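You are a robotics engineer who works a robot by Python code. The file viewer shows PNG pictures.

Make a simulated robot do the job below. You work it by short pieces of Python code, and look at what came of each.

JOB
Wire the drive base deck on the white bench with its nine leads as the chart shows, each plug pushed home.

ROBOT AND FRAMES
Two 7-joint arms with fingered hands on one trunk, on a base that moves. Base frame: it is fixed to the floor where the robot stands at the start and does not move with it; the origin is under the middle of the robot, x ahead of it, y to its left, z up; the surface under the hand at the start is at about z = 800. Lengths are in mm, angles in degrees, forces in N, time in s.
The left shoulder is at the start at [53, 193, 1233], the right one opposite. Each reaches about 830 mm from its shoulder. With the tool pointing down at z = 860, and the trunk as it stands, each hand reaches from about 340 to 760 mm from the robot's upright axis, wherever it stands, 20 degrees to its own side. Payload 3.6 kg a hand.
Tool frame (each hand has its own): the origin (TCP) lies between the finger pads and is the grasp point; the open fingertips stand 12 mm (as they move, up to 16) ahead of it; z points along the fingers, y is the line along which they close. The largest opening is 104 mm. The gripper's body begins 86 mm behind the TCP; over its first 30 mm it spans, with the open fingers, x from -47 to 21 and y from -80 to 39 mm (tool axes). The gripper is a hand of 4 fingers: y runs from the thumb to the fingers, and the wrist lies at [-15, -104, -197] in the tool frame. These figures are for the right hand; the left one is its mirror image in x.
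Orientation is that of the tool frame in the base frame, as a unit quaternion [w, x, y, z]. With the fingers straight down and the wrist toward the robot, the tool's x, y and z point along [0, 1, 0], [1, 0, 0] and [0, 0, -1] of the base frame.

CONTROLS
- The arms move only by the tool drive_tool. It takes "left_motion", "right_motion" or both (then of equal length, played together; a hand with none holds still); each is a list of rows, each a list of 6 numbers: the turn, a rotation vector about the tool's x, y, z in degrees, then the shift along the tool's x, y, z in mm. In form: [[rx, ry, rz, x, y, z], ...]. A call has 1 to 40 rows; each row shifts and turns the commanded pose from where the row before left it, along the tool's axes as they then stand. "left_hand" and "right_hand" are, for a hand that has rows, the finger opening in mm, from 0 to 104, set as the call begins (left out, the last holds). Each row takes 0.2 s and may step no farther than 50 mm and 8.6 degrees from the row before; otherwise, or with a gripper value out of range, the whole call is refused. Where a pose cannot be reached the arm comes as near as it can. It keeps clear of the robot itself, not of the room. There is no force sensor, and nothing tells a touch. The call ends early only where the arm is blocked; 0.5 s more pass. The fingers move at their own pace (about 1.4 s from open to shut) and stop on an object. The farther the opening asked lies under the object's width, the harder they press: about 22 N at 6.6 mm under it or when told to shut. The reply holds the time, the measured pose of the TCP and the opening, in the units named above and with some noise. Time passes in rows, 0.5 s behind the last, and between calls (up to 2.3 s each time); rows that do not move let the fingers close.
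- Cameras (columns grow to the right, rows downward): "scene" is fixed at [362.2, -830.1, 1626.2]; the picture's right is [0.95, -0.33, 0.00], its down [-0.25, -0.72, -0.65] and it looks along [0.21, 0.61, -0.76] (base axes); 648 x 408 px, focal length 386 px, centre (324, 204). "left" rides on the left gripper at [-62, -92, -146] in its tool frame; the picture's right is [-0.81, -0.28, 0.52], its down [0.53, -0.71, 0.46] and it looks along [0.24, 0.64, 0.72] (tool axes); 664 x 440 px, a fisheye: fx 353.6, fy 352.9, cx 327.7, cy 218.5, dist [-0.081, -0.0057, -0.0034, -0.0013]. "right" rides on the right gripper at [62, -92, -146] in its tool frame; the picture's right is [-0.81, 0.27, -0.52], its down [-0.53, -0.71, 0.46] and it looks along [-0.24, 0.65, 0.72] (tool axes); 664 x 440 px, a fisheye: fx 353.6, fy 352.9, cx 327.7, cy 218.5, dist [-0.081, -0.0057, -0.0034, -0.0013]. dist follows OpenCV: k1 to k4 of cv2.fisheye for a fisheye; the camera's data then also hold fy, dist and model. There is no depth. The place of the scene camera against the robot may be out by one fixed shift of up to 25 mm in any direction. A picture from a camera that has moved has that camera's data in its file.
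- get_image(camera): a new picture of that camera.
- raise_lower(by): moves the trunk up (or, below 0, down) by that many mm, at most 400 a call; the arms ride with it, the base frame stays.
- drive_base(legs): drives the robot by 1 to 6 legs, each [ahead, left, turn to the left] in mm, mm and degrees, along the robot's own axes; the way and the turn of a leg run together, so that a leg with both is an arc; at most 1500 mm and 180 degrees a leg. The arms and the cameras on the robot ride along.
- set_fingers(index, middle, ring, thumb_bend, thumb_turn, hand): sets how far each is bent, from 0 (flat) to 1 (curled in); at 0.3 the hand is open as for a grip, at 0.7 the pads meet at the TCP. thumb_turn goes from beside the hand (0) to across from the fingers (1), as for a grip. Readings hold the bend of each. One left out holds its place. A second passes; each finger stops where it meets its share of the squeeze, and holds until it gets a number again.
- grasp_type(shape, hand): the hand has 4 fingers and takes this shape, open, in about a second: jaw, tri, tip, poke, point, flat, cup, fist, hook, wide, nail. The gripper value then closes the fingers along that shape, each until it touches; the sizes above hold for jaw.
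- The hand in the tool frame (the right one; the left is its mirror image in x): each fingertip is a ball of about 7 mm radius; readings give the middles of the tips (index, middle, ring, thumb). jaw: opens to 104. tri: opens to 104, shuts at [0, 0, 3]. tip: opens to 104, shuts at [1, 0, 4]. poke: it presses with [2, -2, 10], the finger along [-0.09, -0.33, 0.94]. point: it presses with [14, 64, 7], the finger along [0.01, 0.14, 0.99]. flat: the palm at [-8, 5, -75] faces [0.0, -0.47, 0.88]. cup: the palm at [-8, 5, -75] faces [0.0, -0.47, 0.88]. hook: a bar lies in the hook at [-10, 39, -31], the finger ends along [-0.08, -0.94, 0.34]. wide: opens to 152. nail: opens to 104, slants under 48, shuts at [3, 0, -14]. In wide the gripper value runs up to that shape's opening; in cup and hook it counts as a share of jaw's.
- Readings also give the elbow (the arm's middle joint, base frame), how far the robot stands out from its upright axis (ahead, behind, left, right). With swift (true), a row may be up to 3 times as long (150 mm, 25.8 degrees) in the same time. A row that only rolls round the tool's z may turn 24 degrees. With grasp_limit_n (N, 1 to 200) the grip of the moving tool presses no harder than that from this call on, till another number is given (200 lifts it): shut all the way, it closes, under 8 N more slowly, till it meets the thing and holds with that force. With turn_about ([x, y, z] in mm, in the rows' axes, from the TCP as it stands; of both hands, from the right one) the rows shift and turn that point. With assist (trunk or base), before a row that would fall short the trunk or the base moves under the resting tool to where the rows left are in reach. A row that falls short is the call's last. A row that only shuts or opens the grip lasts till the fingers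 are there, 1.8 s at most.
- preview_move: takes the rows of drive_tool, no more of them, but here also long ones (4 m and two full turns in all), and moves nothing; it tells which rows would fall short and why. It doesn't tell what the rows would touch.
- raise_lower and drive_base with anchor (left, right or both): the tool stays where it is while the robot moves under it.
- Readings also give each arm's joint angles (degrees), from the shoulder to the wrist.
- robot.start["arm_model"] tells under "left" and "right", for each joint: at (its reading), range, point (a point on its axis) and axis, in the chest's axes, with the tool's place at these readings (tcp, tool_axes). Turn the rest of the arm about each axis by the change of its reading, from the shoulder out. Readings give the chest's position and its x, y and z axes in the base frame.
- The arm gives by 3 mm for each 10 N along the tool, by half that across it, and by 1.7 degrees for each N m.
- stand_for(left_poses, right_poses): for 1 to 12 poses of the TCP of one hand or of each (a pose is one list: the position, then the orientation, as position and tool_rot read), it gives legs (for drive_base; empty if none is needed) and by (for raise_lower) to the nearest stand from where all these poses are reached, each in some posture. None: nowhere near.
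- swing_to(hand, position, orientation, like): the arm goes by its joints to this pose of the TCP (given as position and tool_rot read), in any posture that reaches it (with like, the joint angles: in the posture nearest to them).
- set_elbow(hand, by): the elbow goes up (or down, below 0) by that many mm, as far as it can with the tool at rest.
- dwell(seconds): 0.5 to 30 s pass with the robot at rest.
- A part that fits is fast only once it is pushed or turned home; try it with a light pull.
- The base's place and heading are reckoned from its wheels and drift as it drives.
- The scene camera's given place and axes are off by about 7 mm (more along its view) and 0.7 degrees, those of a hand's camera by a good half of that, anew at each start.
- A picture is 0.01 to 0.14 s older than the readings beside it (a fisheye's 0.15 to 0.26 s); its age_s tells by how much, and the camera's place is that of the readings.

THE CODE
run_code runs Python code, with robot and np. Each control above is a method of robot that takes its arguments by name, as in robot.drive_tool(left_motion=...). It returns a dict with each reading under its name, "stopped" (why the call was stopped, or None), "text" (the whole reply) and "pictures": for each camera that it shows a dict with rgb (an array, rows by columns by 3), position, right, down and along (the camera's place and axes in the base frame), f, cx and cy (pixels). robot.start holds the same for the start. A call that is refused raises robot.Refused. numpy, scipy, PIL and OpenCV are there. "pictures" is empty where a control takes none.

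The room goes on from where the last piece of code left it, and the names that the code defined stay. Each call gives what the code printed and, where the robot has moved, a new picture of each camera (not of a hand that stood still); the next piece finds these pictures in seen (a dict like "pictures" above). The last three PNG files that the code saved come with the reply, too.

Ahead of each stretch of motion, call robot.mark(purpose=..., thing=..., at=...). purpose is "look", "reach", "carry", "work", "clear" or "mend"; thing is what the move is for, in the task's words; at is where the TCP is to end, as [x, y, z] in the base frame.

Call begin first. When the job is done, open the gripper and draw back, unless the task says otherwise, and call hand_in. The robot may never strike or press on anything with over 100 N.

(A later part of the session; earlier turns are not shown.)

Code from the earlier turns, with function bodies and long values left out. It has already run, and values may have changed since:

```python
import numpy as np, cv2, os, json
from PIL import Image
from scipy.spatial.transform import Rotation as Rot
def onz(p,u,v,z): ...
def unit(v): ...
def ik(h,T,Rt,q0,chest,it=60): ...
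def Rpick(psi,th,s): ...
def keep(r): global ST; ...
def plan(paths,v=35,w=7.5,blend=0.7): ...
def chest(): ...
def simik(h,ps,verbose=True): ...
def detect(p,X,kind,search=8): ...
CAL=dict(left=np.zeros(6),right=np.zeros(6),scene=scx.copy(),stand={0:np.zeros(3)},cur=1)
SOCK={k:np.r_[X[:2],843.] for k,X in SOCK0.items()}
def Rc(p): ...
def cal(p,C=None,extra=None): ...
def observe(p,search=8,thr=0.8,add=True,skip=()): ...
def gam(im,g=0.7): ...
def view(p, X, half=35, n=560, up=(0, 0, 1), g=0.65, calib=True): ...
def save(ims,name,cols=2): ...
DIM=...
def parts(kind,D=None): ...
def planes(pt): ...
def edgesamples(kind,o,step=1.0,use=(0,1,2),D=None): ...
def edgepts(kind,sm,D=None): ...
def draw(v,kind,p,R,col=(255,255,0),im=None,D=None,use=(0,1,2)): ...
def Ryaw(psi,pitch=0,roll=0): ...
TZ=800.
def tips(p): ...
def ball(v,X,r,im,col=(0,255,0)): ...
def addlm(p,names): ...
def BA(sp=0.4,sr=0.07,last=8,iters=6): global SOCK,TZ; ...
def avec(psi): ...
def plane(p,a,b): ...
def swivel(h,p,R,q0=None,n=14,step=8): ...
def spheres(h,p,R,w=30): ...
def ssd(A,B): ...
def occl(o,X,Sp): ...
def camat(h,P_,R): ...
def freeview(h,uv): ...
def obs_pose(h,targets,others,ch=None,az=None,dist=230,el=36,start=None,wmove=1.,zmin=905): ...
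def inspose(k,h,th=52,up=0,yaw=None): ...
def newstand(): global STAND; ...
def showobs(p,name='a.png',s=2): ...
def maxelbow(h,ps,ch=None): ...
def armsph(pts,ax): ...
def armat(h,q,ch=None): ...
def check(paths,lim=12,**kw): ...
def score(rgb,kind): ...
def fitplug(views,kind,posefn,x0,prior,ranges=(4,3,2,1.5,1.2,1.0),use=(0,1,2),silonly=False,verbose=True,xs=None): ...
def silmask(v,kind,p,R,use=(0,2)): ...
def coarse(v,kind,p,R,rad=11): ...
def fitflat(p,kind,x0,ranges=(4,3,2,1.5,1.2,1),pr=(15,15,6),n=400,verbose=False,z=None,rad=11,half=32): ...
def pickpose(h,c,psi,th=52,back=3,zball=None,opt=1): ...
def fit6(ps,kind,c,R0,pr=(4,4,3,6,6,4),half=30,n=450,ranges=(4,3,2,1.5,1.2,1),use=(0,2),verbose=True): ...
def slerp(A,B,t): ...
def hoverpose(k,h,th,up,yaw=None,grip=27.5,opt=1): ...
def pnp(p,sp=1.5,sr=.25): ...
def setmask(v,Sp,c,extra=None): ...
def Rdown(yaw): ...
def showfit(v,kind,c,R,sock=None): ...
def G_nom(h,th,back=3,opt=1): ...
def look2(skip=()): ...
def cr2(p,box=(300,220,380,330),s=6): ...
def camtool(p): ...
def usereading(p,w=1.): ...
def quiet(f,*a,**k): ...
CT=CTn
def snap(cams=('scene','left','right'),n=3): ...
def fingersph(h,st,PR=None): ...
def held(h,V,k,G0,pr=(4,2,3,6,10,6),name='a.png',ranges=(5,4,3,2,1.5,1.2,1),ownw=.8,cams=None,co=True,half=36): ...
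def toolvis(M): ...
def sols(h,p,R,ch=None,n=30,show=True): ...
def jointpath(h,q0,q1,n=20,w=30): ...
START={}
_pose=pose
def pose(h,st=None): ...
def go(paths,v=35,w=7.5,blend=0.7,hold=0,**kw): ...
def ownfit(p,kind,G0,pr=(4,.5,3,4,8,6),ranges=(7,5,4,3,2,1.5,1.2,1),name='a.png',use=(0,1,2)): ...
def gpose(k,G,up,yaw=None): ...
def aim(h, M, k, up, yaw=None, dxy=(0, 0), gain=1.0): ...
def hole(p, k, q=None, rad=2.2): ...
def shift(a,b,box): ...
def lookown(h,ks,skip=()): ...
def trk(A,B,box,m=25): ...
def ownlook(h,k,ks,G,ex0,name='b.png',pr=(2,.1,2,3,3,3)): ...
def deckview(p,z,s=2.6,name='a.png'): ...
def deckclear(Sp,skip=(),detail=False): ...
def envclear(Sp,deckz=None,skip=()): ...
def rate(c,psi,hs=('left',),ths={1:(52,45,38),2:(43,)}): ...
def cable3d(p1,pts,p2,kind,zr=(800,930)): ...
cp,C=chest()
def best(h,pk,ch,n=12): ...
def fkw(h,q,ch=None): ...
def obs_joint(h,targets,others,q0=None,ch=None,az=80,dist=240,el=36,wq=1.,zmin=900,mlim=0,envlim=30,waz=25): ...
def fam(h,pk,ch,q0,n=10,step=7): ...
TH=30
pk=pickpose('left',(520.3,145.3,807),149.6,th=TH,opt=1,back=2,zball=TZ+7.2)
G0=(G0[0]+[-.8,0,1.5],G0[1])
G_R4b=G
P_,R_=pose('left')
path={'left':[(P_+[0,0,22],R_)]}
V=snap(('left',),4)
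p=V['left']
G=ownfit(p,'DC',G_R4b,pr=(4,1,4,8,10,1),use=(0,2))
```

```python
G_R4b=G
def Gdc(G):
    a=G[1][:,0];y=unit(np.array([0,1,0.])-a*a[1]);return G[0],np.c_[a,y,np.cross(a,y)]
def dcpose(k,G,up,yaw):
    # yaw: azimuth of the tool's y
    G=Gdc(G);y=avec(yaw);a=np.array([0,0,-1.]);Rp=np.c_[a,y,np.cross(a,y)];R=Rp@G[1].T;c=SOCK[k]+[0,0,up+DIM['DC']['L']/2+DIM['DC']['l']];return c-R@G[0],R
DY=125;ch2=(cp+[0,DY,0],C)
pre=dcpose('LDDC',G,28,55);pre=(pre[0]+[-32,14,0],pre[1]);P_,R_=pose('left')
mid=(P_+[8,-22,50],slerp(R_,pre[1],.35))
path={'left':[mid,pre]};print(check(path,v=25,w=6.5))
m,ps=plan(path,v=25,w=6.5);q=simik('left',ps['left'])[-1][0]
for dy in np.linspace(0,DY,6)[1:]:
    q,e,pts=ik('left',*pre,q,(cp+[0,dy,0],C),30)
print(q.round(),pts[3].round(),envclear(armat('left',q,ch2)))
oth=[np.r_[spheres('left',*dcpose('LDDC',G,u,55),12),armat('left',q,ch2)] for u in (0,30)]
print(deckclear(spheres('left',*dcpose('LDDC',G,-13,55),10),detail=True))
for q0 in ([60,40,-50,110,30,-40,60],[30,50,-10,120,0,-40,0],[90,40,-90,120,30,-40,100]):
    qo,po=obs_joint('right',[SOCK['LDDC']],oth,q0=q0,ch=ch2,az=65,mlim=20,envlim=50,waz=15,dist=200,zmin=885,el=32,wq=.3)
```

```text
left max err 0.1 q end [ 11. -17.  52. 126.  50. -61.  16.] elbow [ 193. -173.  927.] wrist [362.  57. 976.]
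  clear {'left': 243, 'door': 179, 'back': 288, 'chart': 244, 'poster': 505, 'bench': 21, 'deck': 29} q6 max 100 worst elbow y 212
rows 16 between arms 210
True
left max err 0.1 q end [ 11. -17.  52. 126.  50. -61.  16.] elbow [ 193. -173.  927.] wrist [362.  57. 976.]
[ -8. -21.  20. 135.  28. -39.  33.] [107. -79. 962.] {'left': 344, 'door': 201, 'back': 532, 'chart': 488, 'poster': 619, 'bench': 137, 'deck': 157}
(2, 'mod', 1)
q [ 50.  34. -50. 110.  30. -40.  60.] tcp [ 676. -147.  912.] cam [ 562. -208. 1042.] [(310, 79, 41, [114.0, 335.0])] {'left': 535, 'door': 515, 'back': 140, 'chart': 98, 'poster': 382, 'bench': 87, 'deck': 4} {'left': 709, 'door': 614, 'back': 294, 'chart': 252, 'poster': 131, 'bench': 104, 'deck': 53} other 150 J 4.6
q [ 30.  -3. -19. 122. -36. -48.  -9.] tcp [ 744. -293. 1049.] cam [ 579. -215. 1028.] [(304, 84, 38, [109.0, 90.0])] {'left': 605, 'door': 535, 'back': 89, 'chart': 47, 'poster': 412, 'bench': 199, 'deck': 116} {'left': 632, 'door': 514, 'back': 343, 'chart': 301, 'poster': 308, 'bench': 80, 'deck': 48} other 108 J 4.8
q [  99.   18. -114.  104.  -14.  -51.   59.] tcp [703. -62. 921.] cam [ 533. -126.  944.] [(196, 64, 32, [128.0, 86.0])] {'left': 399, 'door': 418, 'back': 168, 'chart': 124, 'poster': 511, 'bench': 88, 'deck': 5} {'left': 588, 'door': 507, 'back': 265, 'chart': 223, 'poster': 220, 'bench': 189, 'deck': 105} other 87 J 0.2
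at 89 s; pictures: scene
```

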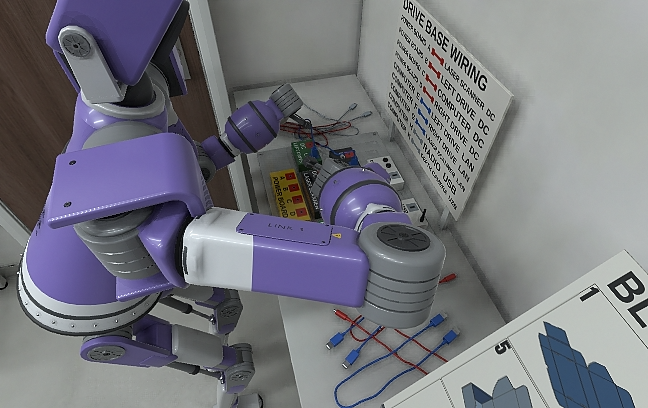

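```python
YW=35
pre=dcpose('LDDC',G,28,YW);pre=(pre[0]+[-34,12,0],pre[1])
mid=(P_+[8,-22,50],slerp(R_,pre[1],.35))
path={'left':[mid,pre]};print(check(path,v=25,w=6.5))
m,ps=plan(path,v=25,w=6.5);q=simik('left',ps['left'])[-1][0]
for dy in np.linspace(0,DY,6)[1:]:
    q,e,pts=ik('left',*pre,q,(cp+[0,dy,0],C),30)
print(q.round(),pts[3].round(),envclear(armat('left',q,ch2)))
oth=[np.r_[spheres('left',*dcpose('LDDC',G,u,YW),12),armat('left',q,ch2)] for u in (0,30)]
qo,po=obs_joint('right',[SOCK['LDDC']],oth,q0=[90,20,-105,105,-14,-51,59],ch=ch2,az=65,mlim=20,envlim=50,waz=15,dist=205,zmin=903,el=33,wq=.3)
fam('right',po,ch2,qo,n=8)
qs=np.array(ST['right_joint angles'])
def jp(h,qa,qb,ch,n=9,w=104,oth=()):
    A=[];T=[]
    for t in np.linspace(0,1,n):
        q=np.array(qa)*(1-t)+np.array(qb)*t;p_,R=fkw(h,q,ch);A.append(np.r_[spheres(h,p_,R,w),armat(h,q,ch)]);T.append(p_)
    T=np.array(T);d=unit(T[-1]-T[0]);s=np.clip((T-T[0])@d,0,np.linalg.norm(T[-1]-T[0]));dev=np.linalg.norm(T-T[0]-s[:,None]*d,axis=1).max();AA=np.vstack(A)
    print('dev %.0f'%dev,envclear(AA,890),'ymin',(AA[:,1]-AA[:,3]).min().round(),'other',[round(min(ssd(a,o) for a in A)) for o in oth],T[::2].round().tolist())
jp('right',qs,qo,ch2,oth=oth)
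for qm in ([20,90,-25,135,5,-52,80],[25,90,-20,140,5,-52,80],[30,90,-15,140,5,-52,80]):
    jp('right',qs,qm,ch2,oth=oth);jp('right',qm,qo,ch2,oth=oth)
```

```text
left max err 0.0 q end [ 23.  -9.  62. 115.  59. -86.   2.] elbow [ 253. -127.  918.] wrist [380. 126. 976.]
  clear {'left': 239, 'door': 122, 'back': 288, 'chart': 244, 'poster': 537, 'bench': 21, 'deck': 29} q6 max 100 worst elbow y 212
rows 17 between arms 210
True
left max err 0.0 q end [ 23.  -9.  62. 115.  59. -86.   2.] elbow [ 253. -127.  918.] wrist [380. 126. 976.]
[  6. -21.  39. 129.  52. -68.   8.] [172. -71. 937.] {'left': 285, 'door': 148, 'back': 507, 'chart': 464, 'poster': 605, 'bench': 110, 'deck': 146}
q [  93.   18. -106.  106.  -13.  -46.   29.] tcp [687. -31. 944.] cam [ 533. -131.  950.] [(203, 65, 33, [161.0, 85.0])] {'left': 367, 'door': 373, 'back': 193, 'chart': 149, 'poster': 526, 'bench': 124, 'deck': 23} {'left': 576, 'door': 492, 'back': 274, 'chart': 233, 'poster': 227, 'bench': 190, 'deck': 88} other 57 J 0.0
    [ 44.   7. -50. 106.   8. -43. -50.] e 0.0 elbow [ 367. -379.  947.] 73
    [ 55.  14. -63. 106.   2. -42. -29.] e 0.0 elbow [ 411. -415.  978.] 85
    [ 67.  19. -76. 106.  -3. -42. -10.] e 0.0 elbow [ 452. -436. 1020.] 112
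    [ 80.  20. -91. 106.  -9. -43.  10.] e 0.0 elbow [ 489. -442. 1069.] 129
    [  93.   18. -106.  106.  -13.  -46.   29.] e 0.1 elbow [ 518. -434. 1124.] 140
    [ 106.   13. -120.  106.  -16.  -50.   48.] e 0.0 elbow [ 538. -408. 1183.] 151
    [ 118.    4. -134.  106.  -17.  -54.   67.] e 0.0 elbow [ 545. -365. 1240.] 162
    [ 126.   -6. -145.  106.  -17.  -58.   83.] e 0.3 elbow [ 537. -314. 1283.] 170
    [ 126.   -6. -145.  106.  -17.  -58.   83.] e 0.0 elbow [ 537. -315. 1282.] 170
dev 505 {'left': 367, 'door': 373, 'back': 86, 'chart': 45, 'poster': 33, 'bench': 6, 'deck': -18} ymin -743.0 other [77, 57] [[646.0, -160.0, 931.0], [712.0, -567.0, 995.0], [631.0, -644.0, 891.0], [704.0, -344.0, 837.0], [687.0, -31.0, 944.0]]
dev 74 {'left': 539, 'door': 478, 'back': 110, 'chart': 70, 'poster': 44, 'bench': 107, 'deck': 19} ymin -744.0 other [184, 178] [[646.0, -160.0, 931.0], [699.0, -344.0, 966.0], [686.0, -487.0, 1001.0], [646.0, -546.0, 996.0], [626.0, -508.0, 969.0]]
dev 73 {'left': 367, 'door': 373, 'back': 137, 'chart': 96, 'poster': 60, 'bench': 57, 'deck': -11} ymin -740.0 other [77, 57] [[626.0, -508.0, 969.0], [653.0, -445.0, 914.0], [688.0, -310.0, 894.0], [700.0, -156.0, 914.0], [687.0, -31.0, 944.0]]
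dev 54 {'left': 539, 'door': 478, 'back': 110, 'chart': 69, 'poster': 45, 'bench': 107, 'deck': 19} ymin -744.0 other [184, 178] [[646.0, -160.0, 931.0], [700.0, -332.0, 983.0], [693.0, -460.0, 1033.0], [663.0, -510.0, 1048.0], [650.0, -471.0, 1046.0]]
dev 74 {'left': 367, 'door': 373, 'back': 123, 'chart': 81, 'poster': 57, 'bench': 96, 'deck': 8} ymin -740.0 other [77, 57] [[650.0, -471.0, 1046.0], [678.0, -425.0, 981.0], [705.0, -300.0, 942.0], [706.0, -150.0, 938.0], [687.0, -31.0, 944.0]]
dev 57 {'left': 539, 'door': 478, 'back': 99, 'chart': 58, 'poster': 46, 'bench': 107, 'deck': 19} ymin -744.0 other [184, 178] [[646.0, -160.0, 931.0], [709.0, -325.0, 1001.0], [709.0, -451.0, 1071.0], [685.0, -503.0, 1104.0], [676.0, -471.0, 1121.0]]
dev 82 {'left': 367, 'door': 373, 'back': 102, 'chart': 60, 'poster': 53, 'bench': 118, 'deck': 30} ymin -741.0 other [77, 57] [[676.0, -471.0, 1121.0], [705.0, -432.0, 1039.0], [727.0, -305.0, 982.0], [718.0, -151.0, 958.0], [687.0, -31.0, 944.0]]
at 89 s; pictures: scene
```

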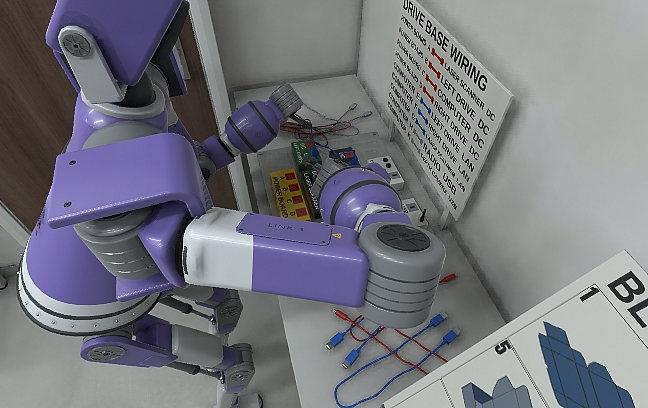

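```python
for ch in (chest(),ch2):
    print('--');fam('left',pre,ch,[0,30,20,120,30,-40,40],n=8)
print(ST['left_joint angles'])
```

```text
--
    [ 24. -10.  63. 115.  58. -87.   2.] e 0.0 elbow [ 258. -130.  918.] 88
    [ 11.  -1.  50. 115.  67. -72.  10.] e 0.0 elbow [191. -85. 919.] 103
    [ -1.  11.  40. 115.  74. -55.  16.] e 0.0 elbow [136. -25. 942.] 122
    [-11.  25.  30. 115.  80. -37.  22.] e 0.0 elbow [103.  43. 984.] 110
    [-20.  40.  23. 115.  86. -19.  27.] e 0.0 elbow [  99.  109. 1042.] 84
    [-28.  53.  18. 115.  96.  -4.  26.] e 0.2 elbow [ 117.  155. 1093.] 62
    [-29.  56.  17. 115. 115.  -1.   8.] e 0.0 elbow [ 122.  162. 1102.] 58
    [-29.  56.  17. 115. 135.  -1. -11.] e 0.2 elbow [ 123.  164. 1105.] 57
    [-29.  57.  17. 115. 154.  -1. -31.] e 0.1 elbow [ 124.  164. 1106.] 57
--
    [  6. -21.  39. 129.  52. -67.   8.] e 0.0 elbow [171. -70. 937.] 111
    [  6. -21.  39. 129.  52. -67.   8.] e 0.0 elbow [171. -71. 937.] 110
    [  0. -13.  32. 129.  53. -59.  15.] e 0.0 elbow [142. -33. 936.] 117
    [ -7.   2.  22. 129.  52. -45.  29.] e 0.0 elbow [104.  44. 945.] 116
    [-12.  16.  14. 129.  45. -33.  45.] e 0.1 elbow [ 91. 117. 967.] 80
    [-14.  27.   8. 129.  33. -25.  65.] e 0.0 elbow [ 95. 171. 991.] 29
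    [-15.  36.   4. 129.  17. -21.  86.] e 0.0 elbow [ 105.  208. 1012.] -8
    [-16.  43.   0. 129.   0. -20. 107.] e 0.0 elbow [ 118.  236. 1031.] -31
    [-15.  50.  -4. 129. -16. -21. 128.] e 0.0 elbow [ 135.  260. 1051.] -27
[24.6, 8.5, 14.7, 109.5, -38.2, -100.5, 23.4]
at 89 s; pictures: none, as the robot has not moved
```

```python
YW=40
pre=dcpose('LDDC',G_R4b,14,YW);pre=(pre[0]+[-20,6,0],pre[1]);P_,R_=pose('left')
mid=(P_+[10,-35,55],slerp(R_,pre[1],.45))
path={'left':[mid,pre]}
if check(path,v=25,w=6.5):
    r=go(path,v=25,w=6.5,hold=2)
```

```text
left max err 0.0 q end [ 20. -12.  58. 116.  57. -77.   4.] elbow [ 239. -142.  919.] wrist [387. 103. 962.]
  clear {'left': 243, 'door': 146, 'back': 288, 'chart': 244, 'poster': 524, 'bench': 21, 'deck': 29} q6 max 100 worst elbow y 212
rows 17 between arms 210
left at [581.7  32.2 879.6] err [-0.6  -0.37  0.29] 0.35 deg w 0.0 q [ -4.  12.  33. 116.  68. -44.  22.] elbow [124.8, -19.2, 947.5] t 92.9
at 93 s; pictures: scene, left
```

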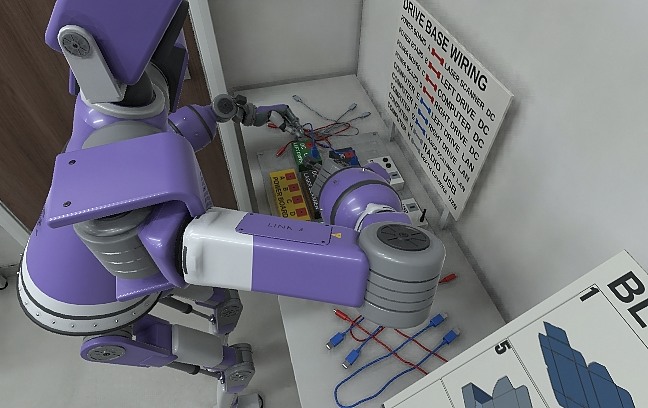

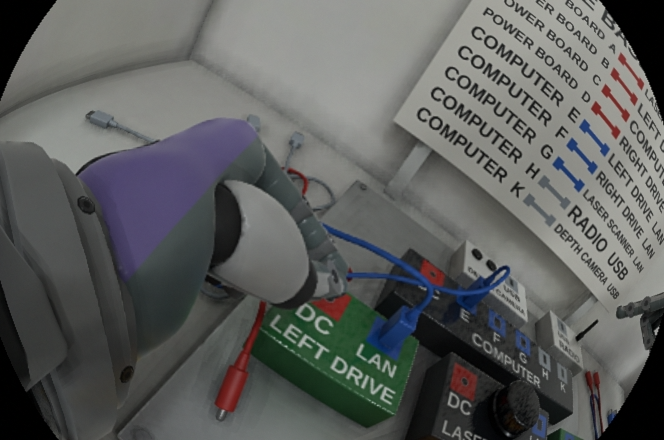

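```python
st=V['left']['st'];print(st['left_gripper_width'],st['left_fingertips'],st['left_bend']);print(ST['left_fingertips'],ST['left_bend']);print(r['text'][:600])
Vl=V
V=snap(n=4);V32=V
Image.fromarray(gam(V['left']['rgb'],.7)[120:440,150:560]).resize((1230,960),Image.LANCZOS).save('a.png')
Image.fromarray(gam(V['right']['rgb'],.7)[40:240,0:240]).resize((1200,1000),Image.LANCZOS).save('b.png')
print(onz(cal(V['left']),231,388,810))
save([view(V['scene'],[560,100,830],140,900)['rgb']],'c.png',1)
```

```text
7.3 [[-1.9, 10.9, 4.1], [7.4, -3.1, -58.0], [25.1, -5.1, -65.4], [1.2, -10.3, 2.9]] [0.66, 1.0, 1.0, 0.69, 1.0]
[[-1.9, 4.9, 3.9], [9.0, -3.8, -52.8], [24.6, -6.2, -61.9], [2.3, -1.8, 1.6]] [0.7, 0.97, 0.99, 0.7, 1.0]
t: 92.9
left_position: [581.7, 32.2, 879.6]
left_tool_rot: [0.459, 0.365, 0.782, -0.211]
left_gripper_width: 0.0
left_shape: tip
left_bend: [0.7, 0.97, 0.99, 0.7, 1.0]
left_fingertips: [[-1.9, 4.9, 3.9], [9.0, -3.8, -52.8], [24.6, -6.2, -61.9], [2.3, -1.8, 1.6]]
left_joint angles: [-3.7, 11.9, 33.1, 115.8, 67.9, -44.2, 22.3]
left_elbow: [124.8, -19.2, 947.5]
right_position: [646.6, -284.6, 930.1]
right_tool_rot: [-0.027, 0.575, 0.808, 0.129]
right_gripper_width: 104.1
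right_shape: tip
right_bend: [0.3, 0.93, 0.95, 0.3, 0.97]
right_fingertips: [[0.2, 58.3, 1.8], [-9.6, -3.9, -46.4], [-24.7, -6.
[524.31  41.49 810.  ]
at 93 s; pictures: a.png, b.png, c.png
```

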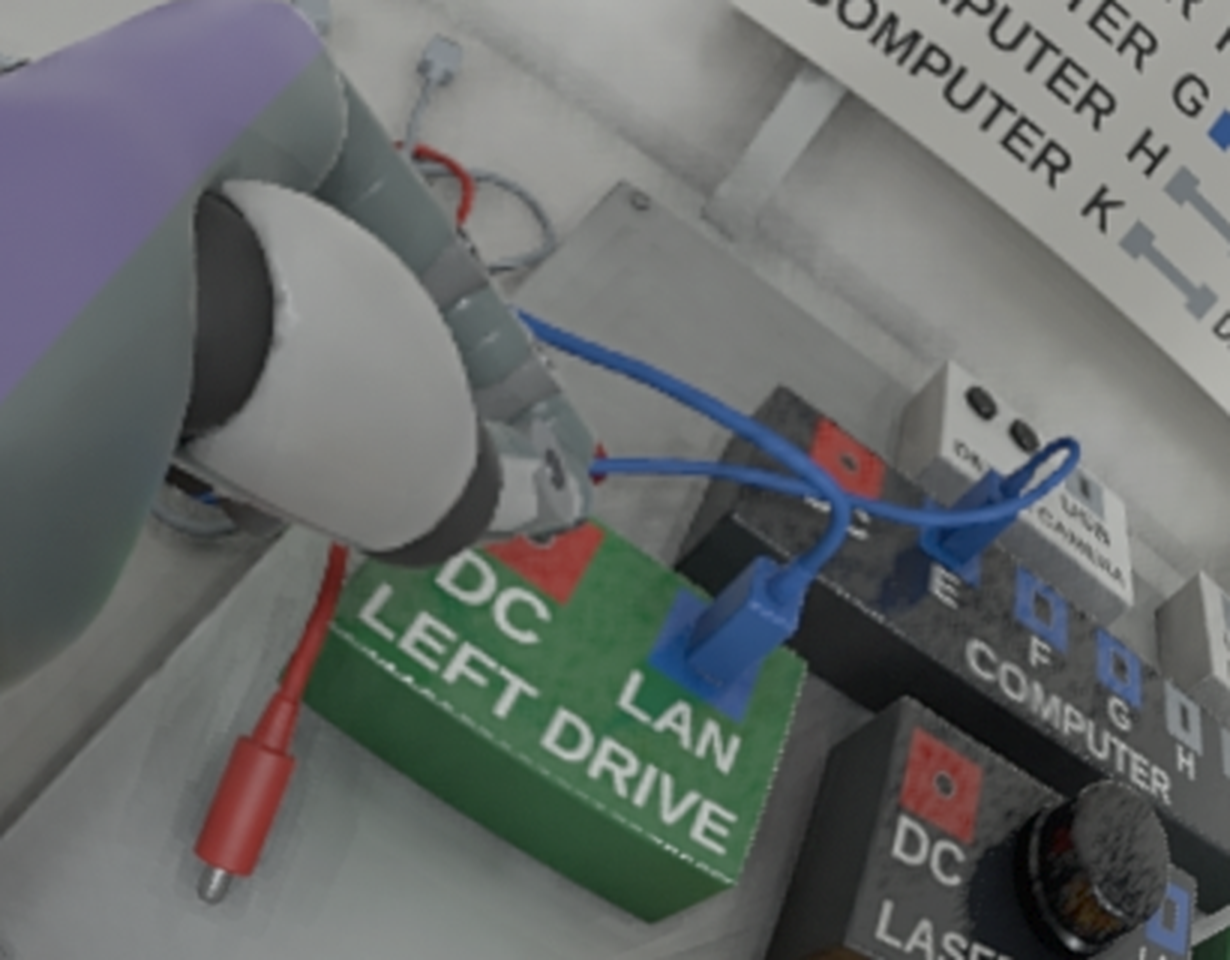

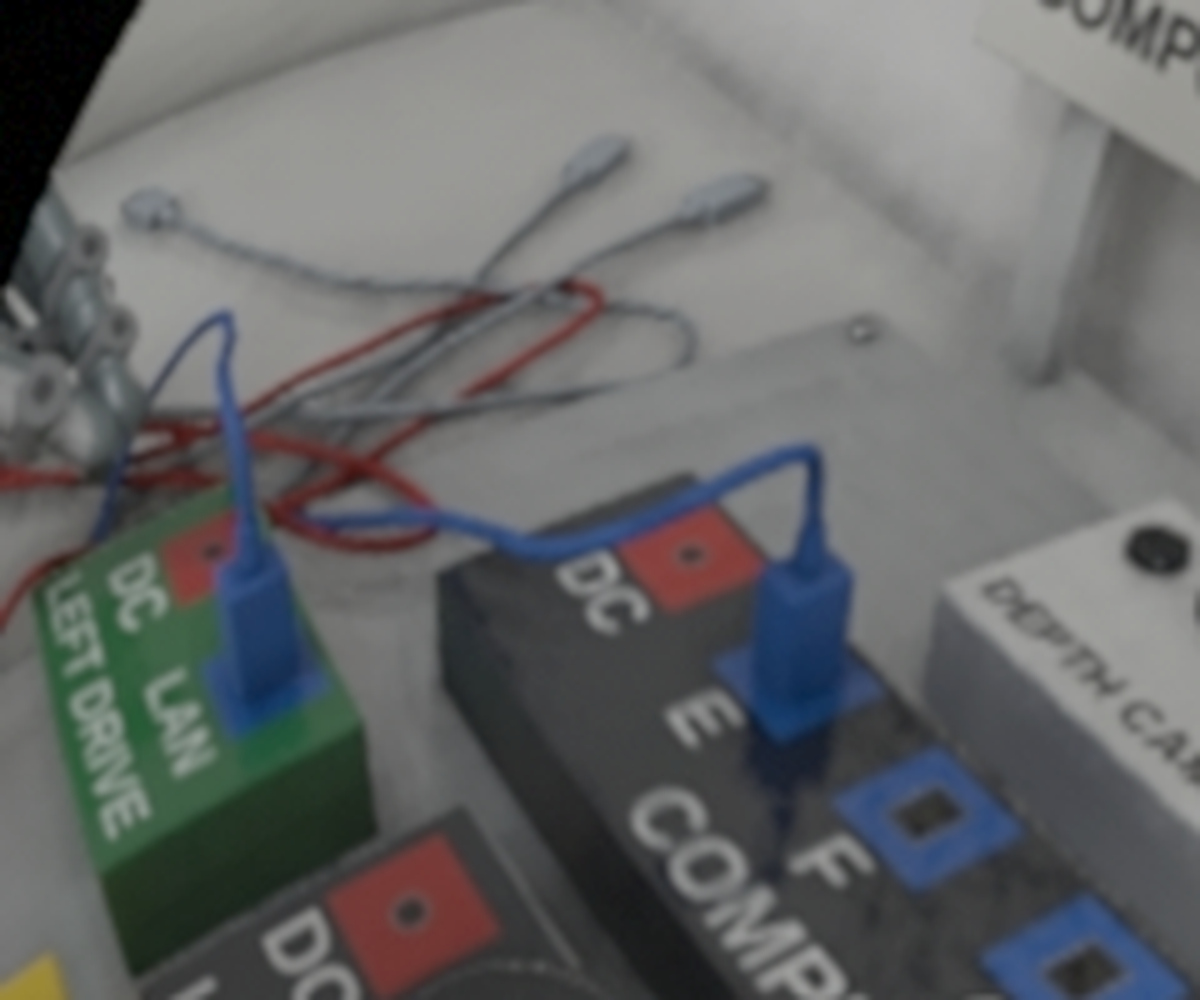

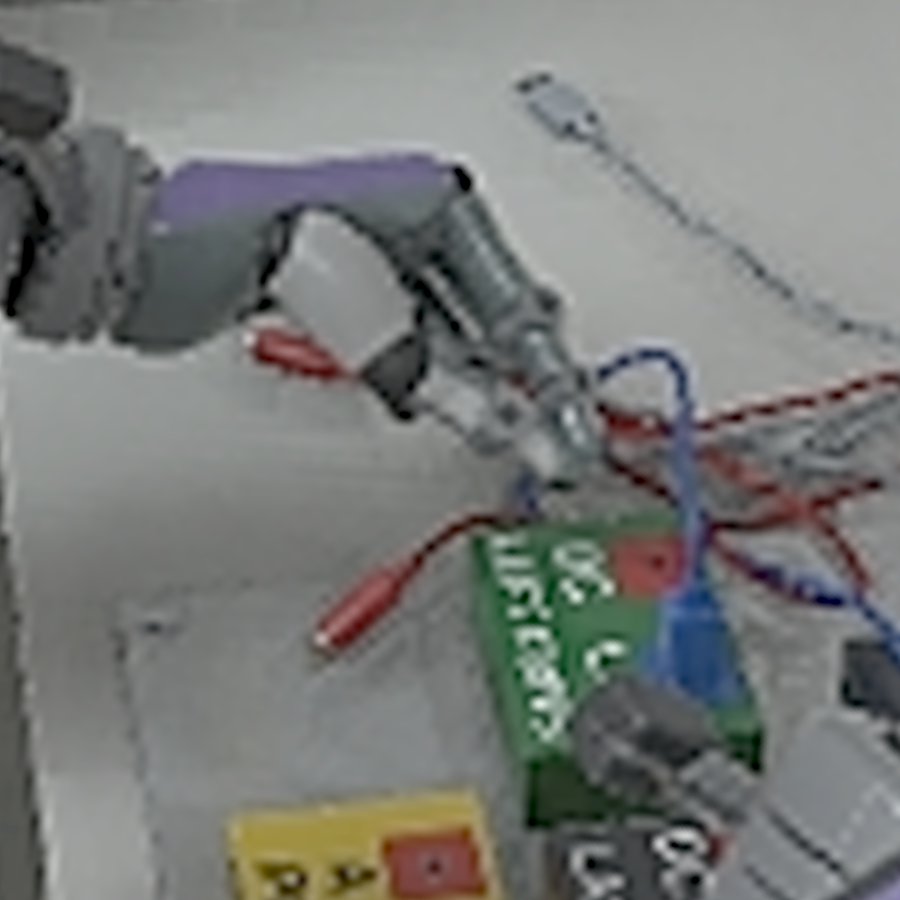

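```python
p=V32['left'];observe(p,5,add=False);print(list(p['obs']));q_=pnp(p);p['ex']=p['pnp']
ps_=V32['scene'];observe(ps_,5,add=False);print(list(ps_['obs']));ps_['obs']={k:v for k,v in ps_['obs'].items() if k in 'ABCD'};pnp(ps_,3,.2);ps_['ex']=ps_['pnp']
x,im,c=fitflat(p,'DC',(524,41,215),rad=5,n=600,half=30,z=811,pr=(15,15,15));print(x)
c6,R6,vs,ims=fit6([p,ps_],'DC',c,Ryaw(x[2],8),pr=(8,8,8,8,12,1),n=600);print(c6,R6[:,0],np.degrees(np.arctan2(R6[1,0],R6[0,0])))
save([im]+ims,'a.png',3)
rate(c6,np.degrees(np.arctan2(R6[1,0],R6[0,0])),ths={2:(40,30),1:(30,)})
```

```text
['LSDC', 'F', 'G', 'H', 'K', 'RAD']
left 6 pnp [-0.03  0.    0.04  1.06  0.06 -0.66] rms 0.19
['A', 'B', 'C', 'D', 'DEP', 'RAD']
scene 4 pnp [ 0.02 -0.01  0.01  0.04 -0.64  0.27] rms 0.03
[522.75  41.38 191.4 ]
x [-3.12  0.22 11.    2.57 24.83 -0.81] 
sd [0.11 0.04 0.18 0.28 0.86 0.97] inl [91, 138] med res 0.47
[519.63  41.6  822.  ] [-0.81 -0.21 -0.54] -165.81752696541346
  left 2 40 deck (-14, 'mod', 6) env 180 ('m 30', [84.0, 56.0, -103.0, 54.0, -37.0, 85.0, 98.0], 'arm clear', 103)
  left 2 30 deck (-14, 'mod', 6) env 187 ('m 42', [87.0, 64.0, -105.0, 69.0, -40.0, 72.0, 96.0], 'arm clear', 84)
  left 1 30 deck (-2, 'mod', 3) env 155 ('m 6', [47.0, -17.0, 34.0, 89.0, -75.0, -108.0, 49.0], 'arm clear', 42)
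at 93 s; pictures: a.png
```

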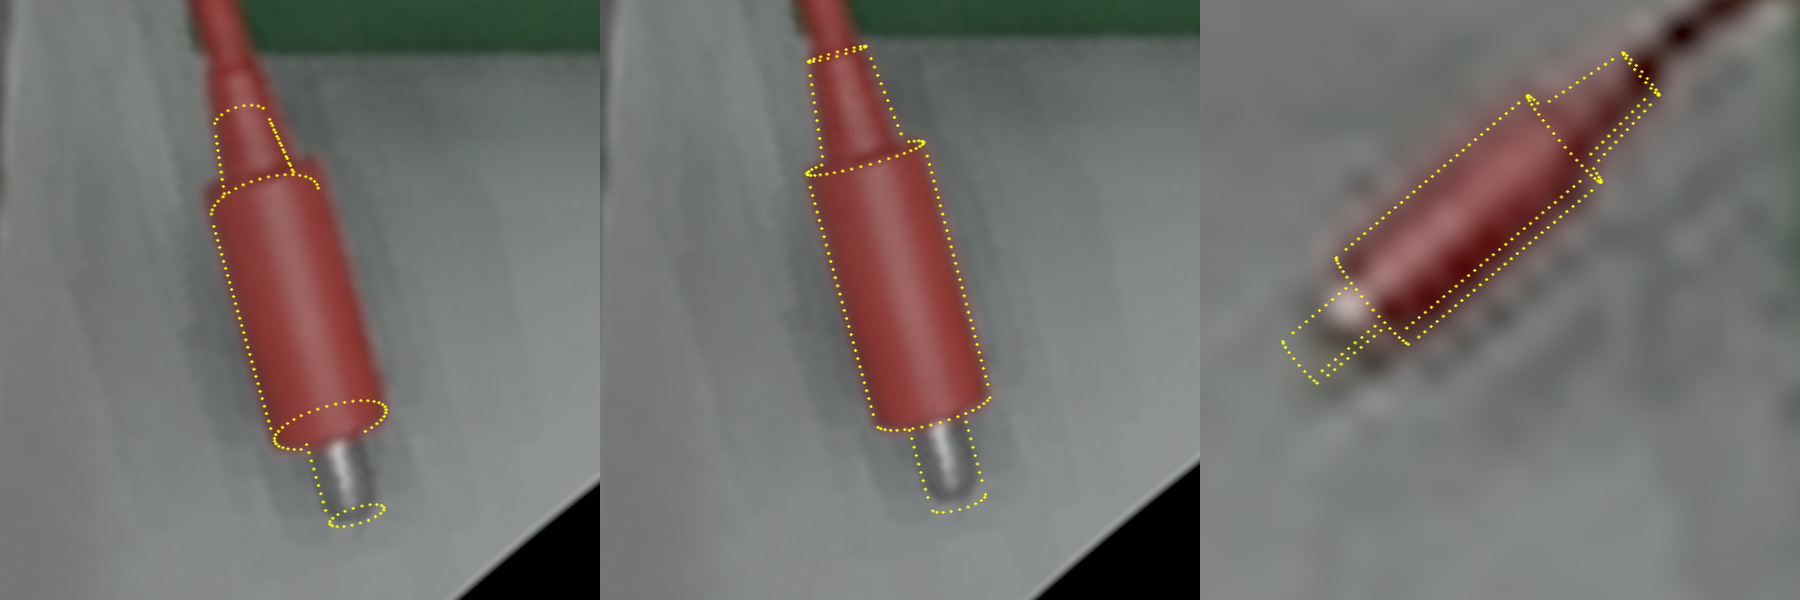

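```python
DIM['DC'].update(l=8.5,w=5.2,t=5.2)
cR,aR=c6.copy(),R6[:,0].copy();psi=np.degrees(np.arctan2(aR[1],aR[0]))
Rk=Rpick(psi,2,1);hov=(cR+[0,0,52],Rk);P_,R_=pose('left')
path={'left':[(P_+[-25,12,22],slerp(R_,Rk,.35)),hov]}
print(check(path,v=25,w=7))
print(deckclear(spheres('left',*hov,104),detail=True),deckclear(spheres('left',cR+[0,0,-8],Rk,24),detail=True))
fam('left',hov,chest(),[30,30,0,100,0,-60,-100],n=6)
```

```text
left max err 0.0 q end [ 10.  54.  13. 106.  91. -86. -68.] elbow [ 227.  154. 1050.] wrist [ 515.  148. 1071.]
  clear {'left': 167, 'door': 45, 'back': 301, 'chart': 258, 'poster': 650, 'bench': 59, 'deck': 30} q6 max 86 worst elbow y 212
rows 20 between arms 289
True
(26, 'mod', 1) (-2, 'mod', 7)
    [  22.   30.   26.  106.   71. -113.  -73.] e 0.0 elbow [259.  65. 966.] 119
    [  22.   30.   26.  106.   71. -113.  -73.] e 0.0 elbow [259.  65. 966.] 119
    [  22.   30.   26.  106.   71. -113.  -73.] e 0.0 elbow [259.  65. 966.] 119
    [  21.   32.   25.  106.   72. -111.  -72.] e 0.0 elbow [255.  72. 970.] 112
    [ 14.  46.  17. 106.  85. -94. -68.] e 0.0 elbow [ 231.  129. 1018.] 61
    [  8.  62.   8. 106.  97. -77. -69.] e 0.0 elbow [ 227.  175. 1083.] 54
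    [  6.  77.  -2. 106. 109. -61. -73.] e 0.1 elbow [ 243.  202. 1152.] 54
at 93 s; pictures: scene
```

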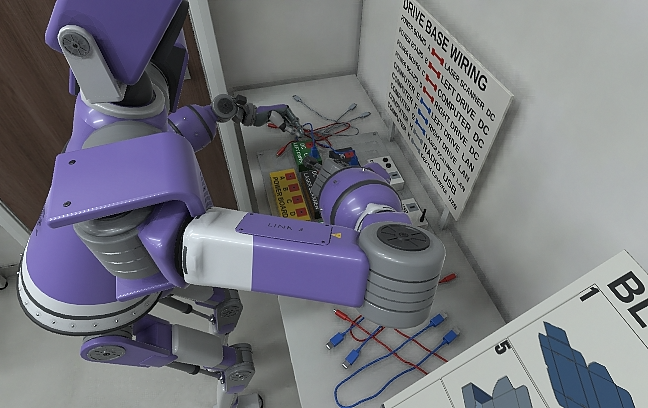

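```python
Rk=Rpick(psi,0,1);hov=(cR+[0,0,48],Rk)
path={'left':[(P_+[-25,12,22],slerp(R_,Rk,.35)),hov]}
if check(path,v=25,w=7.5):
    robot.mark(purpose='mend',thing='dropped red lead plug for LEFT DRIVE DC',at=cR.round().tolist())
    r=go(path,v=25,w=7.5,hold=0,left_hand=50)
    r=keep(robot.grasp_type(shape='nail',hand='left'));print(ST['left_gripper_width'],ST['left_fingertips'],ST['left_bend'])
```

```text
left max err 0.0 q end [  8.  53.  14. 107.  90. -84. -69.] elbow [ 220.  153. 1048.] wrist [ 509.  146. 1067.]
  clear {'left': 170, 'door': 46, 'back': 301, 'chart': 258, 'poster': 650, 'bench': 56, 'deck': 30} q6 max 84 worst elbow y 212
rows 19 between arms 289
left at [518.8  42.5 869.9] err [-0.83  0.9  -0.1 ] 0.18 deg w 48.4 q [  8.  53.  14. 107.  90. -84. -69.] elbow [218.3, 149.7, 1046.0] t 97.0
93.0 [[-0.1, 57.9, 1.7], [9.1, -3.8, -47.3], [25.2, -7.3, -55.2], [-0.1, -58.9, 2.1]] [0.31, 0.93, 0.95, 0.34, 0.98]
at 98 s; pictures: scene, left
```

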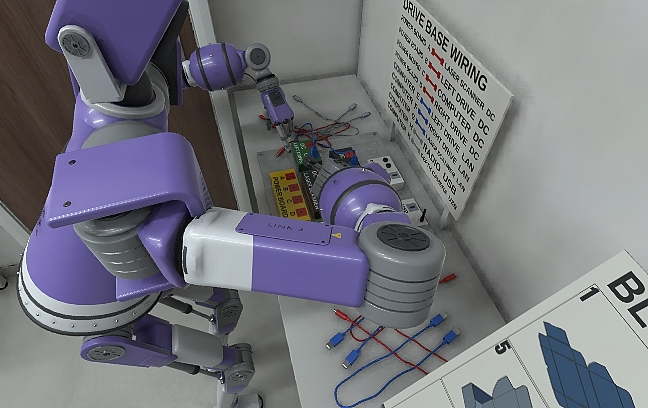

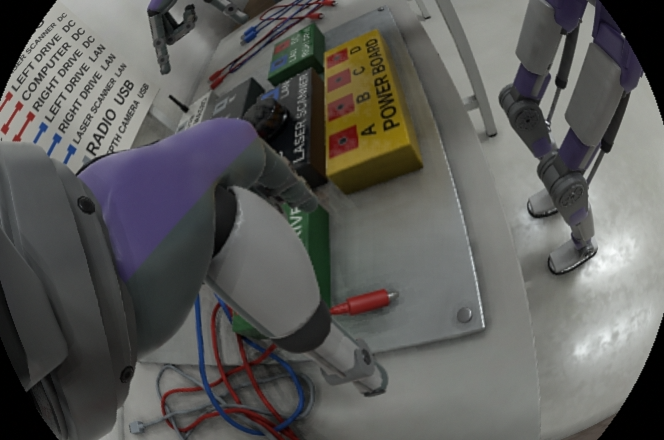

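```python
P_,R_=pose('left')
r=go({'left':[(cR+[0,0,20],Rk)]},v=5,hold=2,left_hand=22)
print(ST['left_gripper_width'],ST['left_fingertips'],ST['left_bend'])
V=snap(('left',),5);p=V['left'];V33=V;print(p['st']['left_gripper_width'],p['st']['left_fingertips'])
observe(p,5,add=False);print(list(p['obs']));pnp(p);p['ex']=p['pnp']
c6,R6,vs,ims=fit6([p,V32['left']],'DC',cR,R6,pr=(4,4,4,5,5,1),n=600);print(c6,R6[:,0],np.degrees(np.arctan2(R6[1,0],R6[0,0])))
save(ims,'a.png',2)
Image.fromarray(gam(p['rgb'],.6)[200:340,250:410]).resize((1120,980),Image.BICUBIC).save('b.png')
```

```text
left at [519.2  42.4 841.2] err [-0.43  0.8  -0.8 ] 0.32 deg w 21.6 q [  9.  51.  11. 104.  87. -82. -73.] elbow [217.7, 145.6, 1042.7] t 103.8
21.6 [[-1.9, 17.4, -14.0], [8.4, -4.5, -47.3], [25.2, -7.3, -55.2], [-1.1, -19.3, -15.3]] [0.72, 0.93, 0.95, 0.5, 1.0]
21.6 [[-1.9, 17.4, -14.0], [8.4, -4.5, -47.3], [25.2, -7.3, -55.2], [-1.1, -19.3, -15.3]]
['A', 'D', 'H', 'K', 'RAD']
left 5 pnp [-0.19 -0.    0.06 -1.7  -1.8  -0.28] rms 0.21
x [ 0.83 -0.04 -1.9  -0.12 -0.46 -0.22] 
sd [0.09 0.04 0.14 0.26 0.74 0.96] inl [52, 86] med res 0.31
[520.46  41.56 820.1 ] [-0.82 -0.21 -0.54] -165.9534324265224
at 104 s; pictures: scene, left, a.png, b.png
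```

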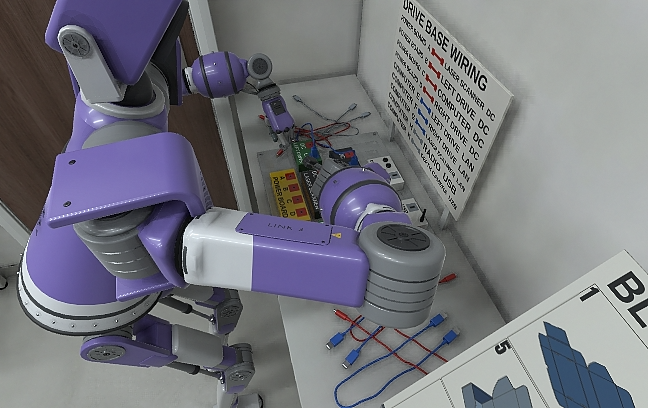

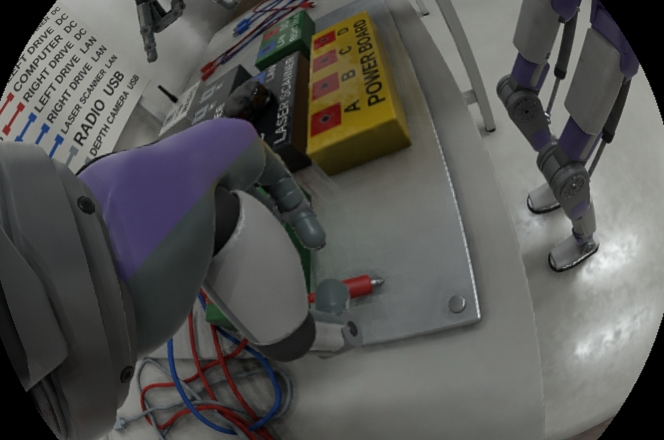

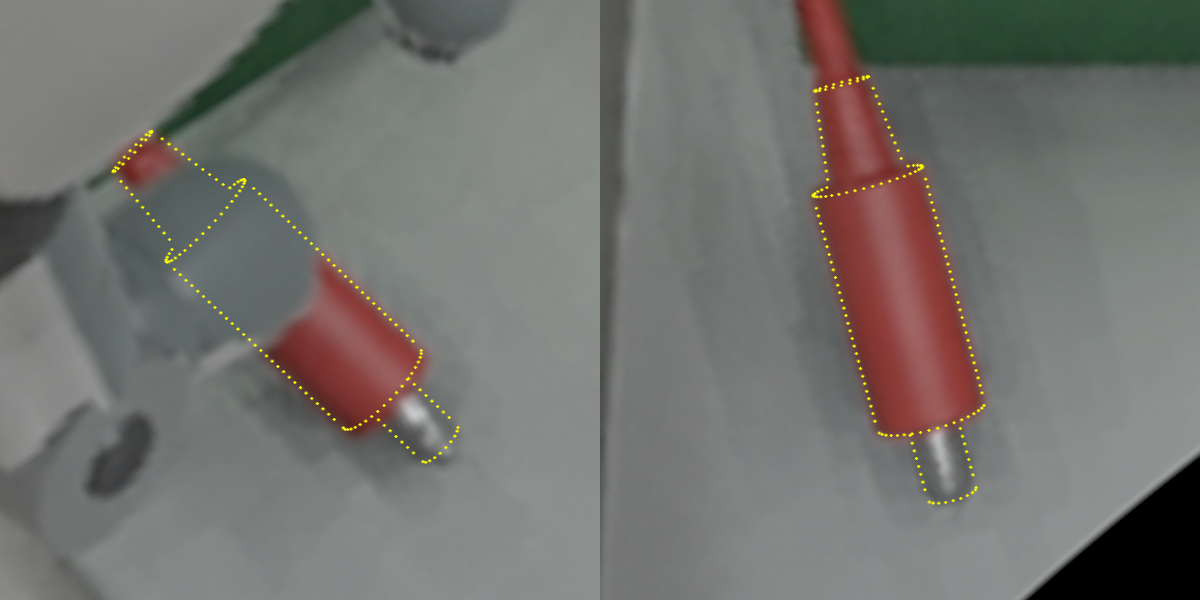

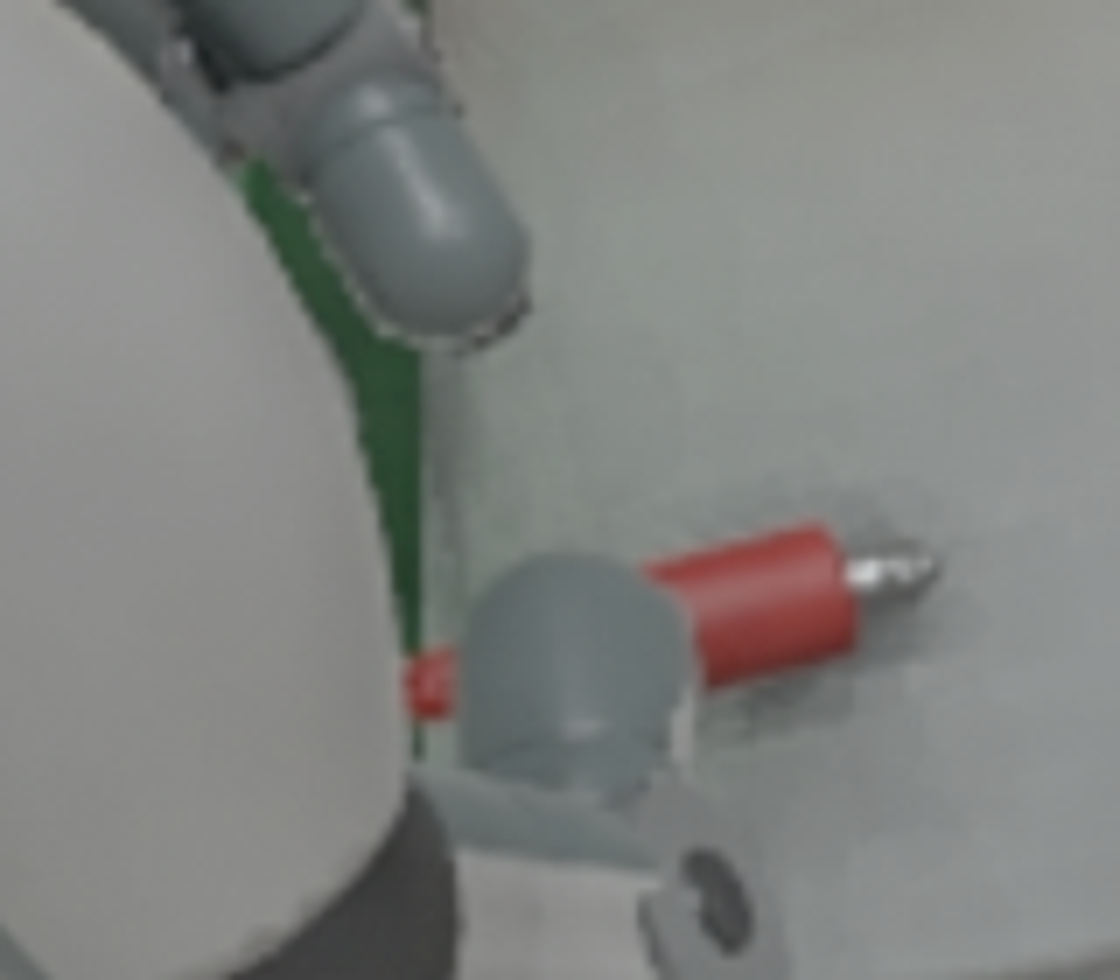

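```python
Vs=snap(('scene','right'),6)
P_,R_=pose('left');Pr,Rr=pose('right')
ims=[]
for pic,h,PR in ((Vs['scene'],'left',(P_,R_)),(p,'right',(Pr,Rr)),(V32['left'],'right',(Pr,Rr))):
    v=view(pic,PR[0]+PR[1]@[0,0,-35],70,600);im=v['rgb'].copy()
    for s in spheres(h,*PR,ST[h+'_gripper_width'])[6:9]: ball(v,s[:3],s[3],im)
    for f in np.array(ST[h+'_fingertips']): ball(v,PR[0]+PR[1]@f,7,im,(255,255,0))
    ims.append(im)
save(ims,'a.png',3)
Image.fromarray(gam(Vs['right']['rgb'],.7)[40:240,0:240]).resize((1200,1000),Image.LANCZOS).save('b.png')
```

```text
at 104 s; pictures: a.png, b.png
```

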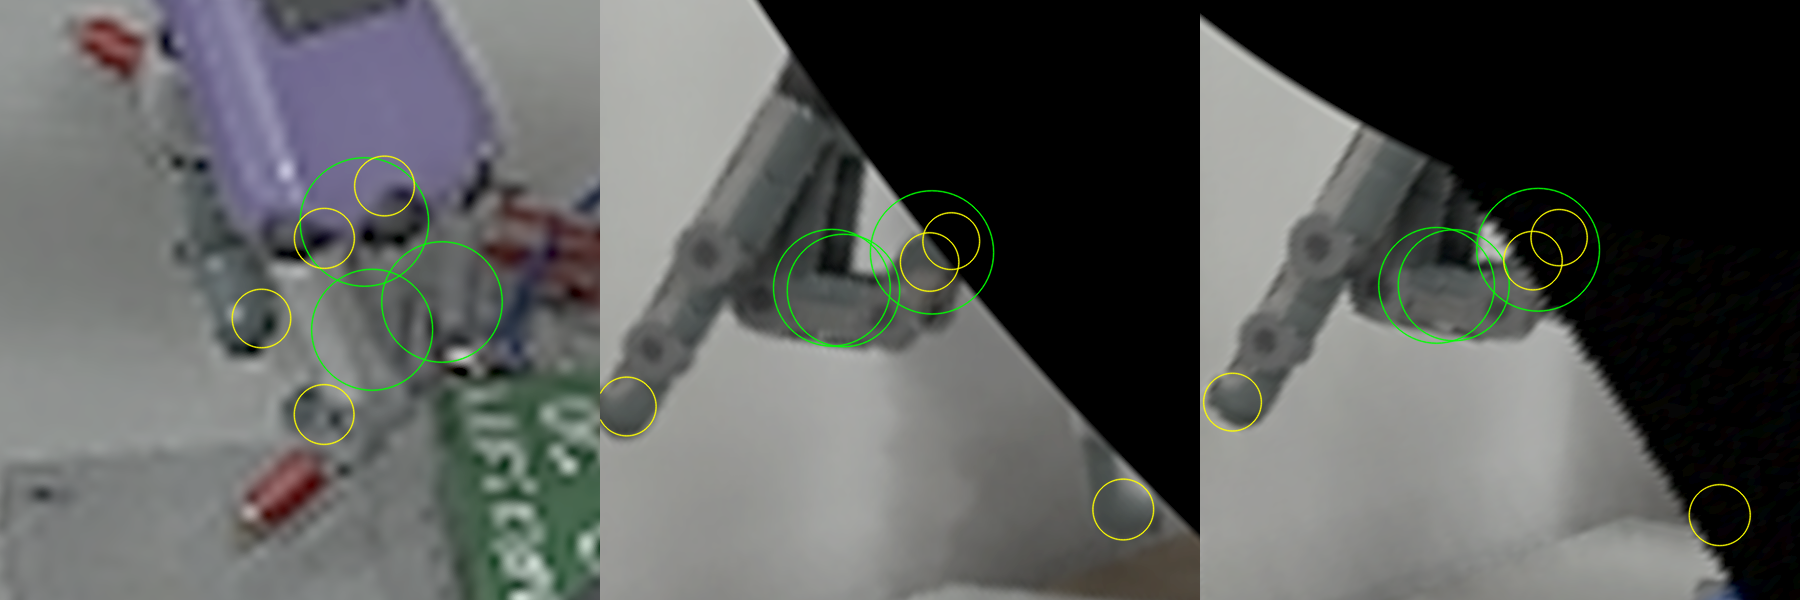

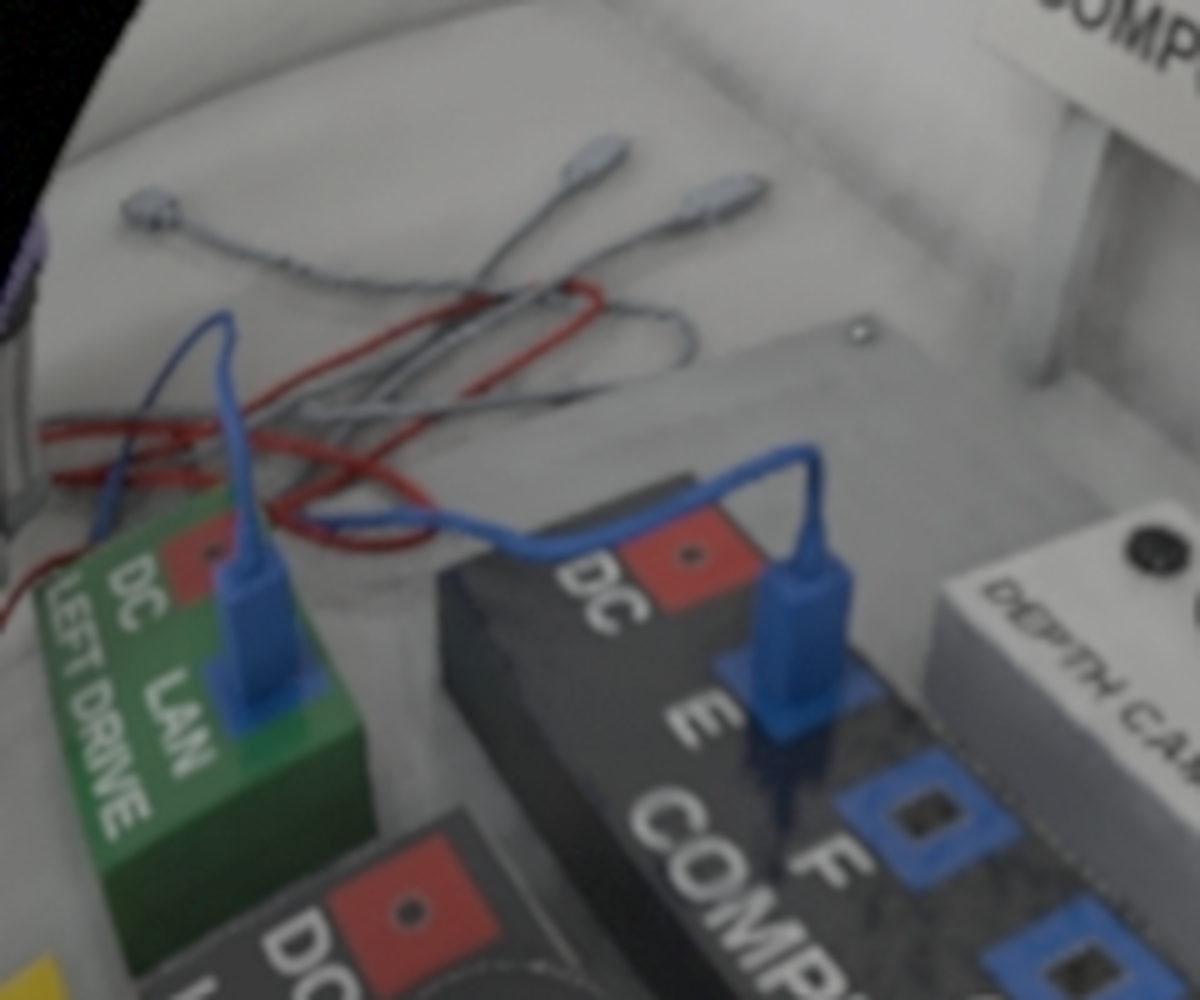

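```python
def vistool(p):
    h=p['cam'];Q=cal(p,extra=p.get('pnp'));Rv=Rc(Q)@Rot.from_rotvec(np.radians(CAL[h][:3])).as_matrix().T;Pv=Q['position']-Rv@CAL[h][3:];Rv=Rv@CT[h][1].T;return Pv-Rv@CT[h][0],Rv
NP={'left':np.array([-2,-.5,-14.5]),'right':np.array([2,-.5,-14.5])}
cR,aR=c6.copy(),R6[:,0].copy();psi=np.degrees(np.arctan2(aR[1],aR[0]))
START['left']=vistool(p);print(START['left'][0],_pose('left')[0])
Rk=Rpick(psi,-10,1);w_=unit(np.array([0,0,1.])-aR*aR[2]);g=cR-2.5*aR+1.3*w_;pk=(g-Rk@NP['left'],Rk);print(g,pk[0])
P_,R_=pose('left')
path={'left':[(pk[0]+[0,0,14],Rk),pk]}
check(path,v=9,w=4)
r=go(path,v=9,w=4,hold=1)
V=snap(('left',),5);p=V['left'];V34=V
Pt,Rt=camtool(p);G0=(NP['left']+Rk.T@(cR-g),Rk.T@R6);print('expect',G0[0],G0[1][:,0])
G=ownfit(p,'DC',G0,pr=(3,1.5,3,5,5,1),use=(0,2))
```

```text
[517.6   40.24 841.36] [519.2  42.4 841.2]
[521.84  41.9  822.54] [526.31  42.5  808.61]
left max err 0.1 q end [  3.  46.  13. 105.  82. -73. -82.] elbow [ 193.  128. 1021.] wrist [ 482.  139. 1006.]
  clear {'left': 197, 'door': 53, 'back': 333, 'chart': 289, 'poster': 698, 'bench': -6, 'deck': -2} q6 max 82 worst elbow y 209
rows 7 between arms 295
NOT OK: every row is in reach
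left at [527.7  43.1 808.4] err [ 1.39  0.6  -0.21] 0.58 deg w 21.6 q [  4.  47.  13. 104.  82. -74. -82.] elbow [199.3, 130.2, 1021.6] t 105.5
expect [ -3.82  -0.5  -12.35] [-0.92  0.    0.38]
x [ 0.18 -1.28  0.75  4.16  5.75 -0.08] 
sd [0.1  0.37 0.55 0.84 1.19 1.  ] inl [65] med res 0.38
G [ -4.27  -1.77 -12.98] axis [-0.88  0.07  0.47] y [ 0.07  1.   -0.02]
at 106 s; pictures: scene, left, a.png
```

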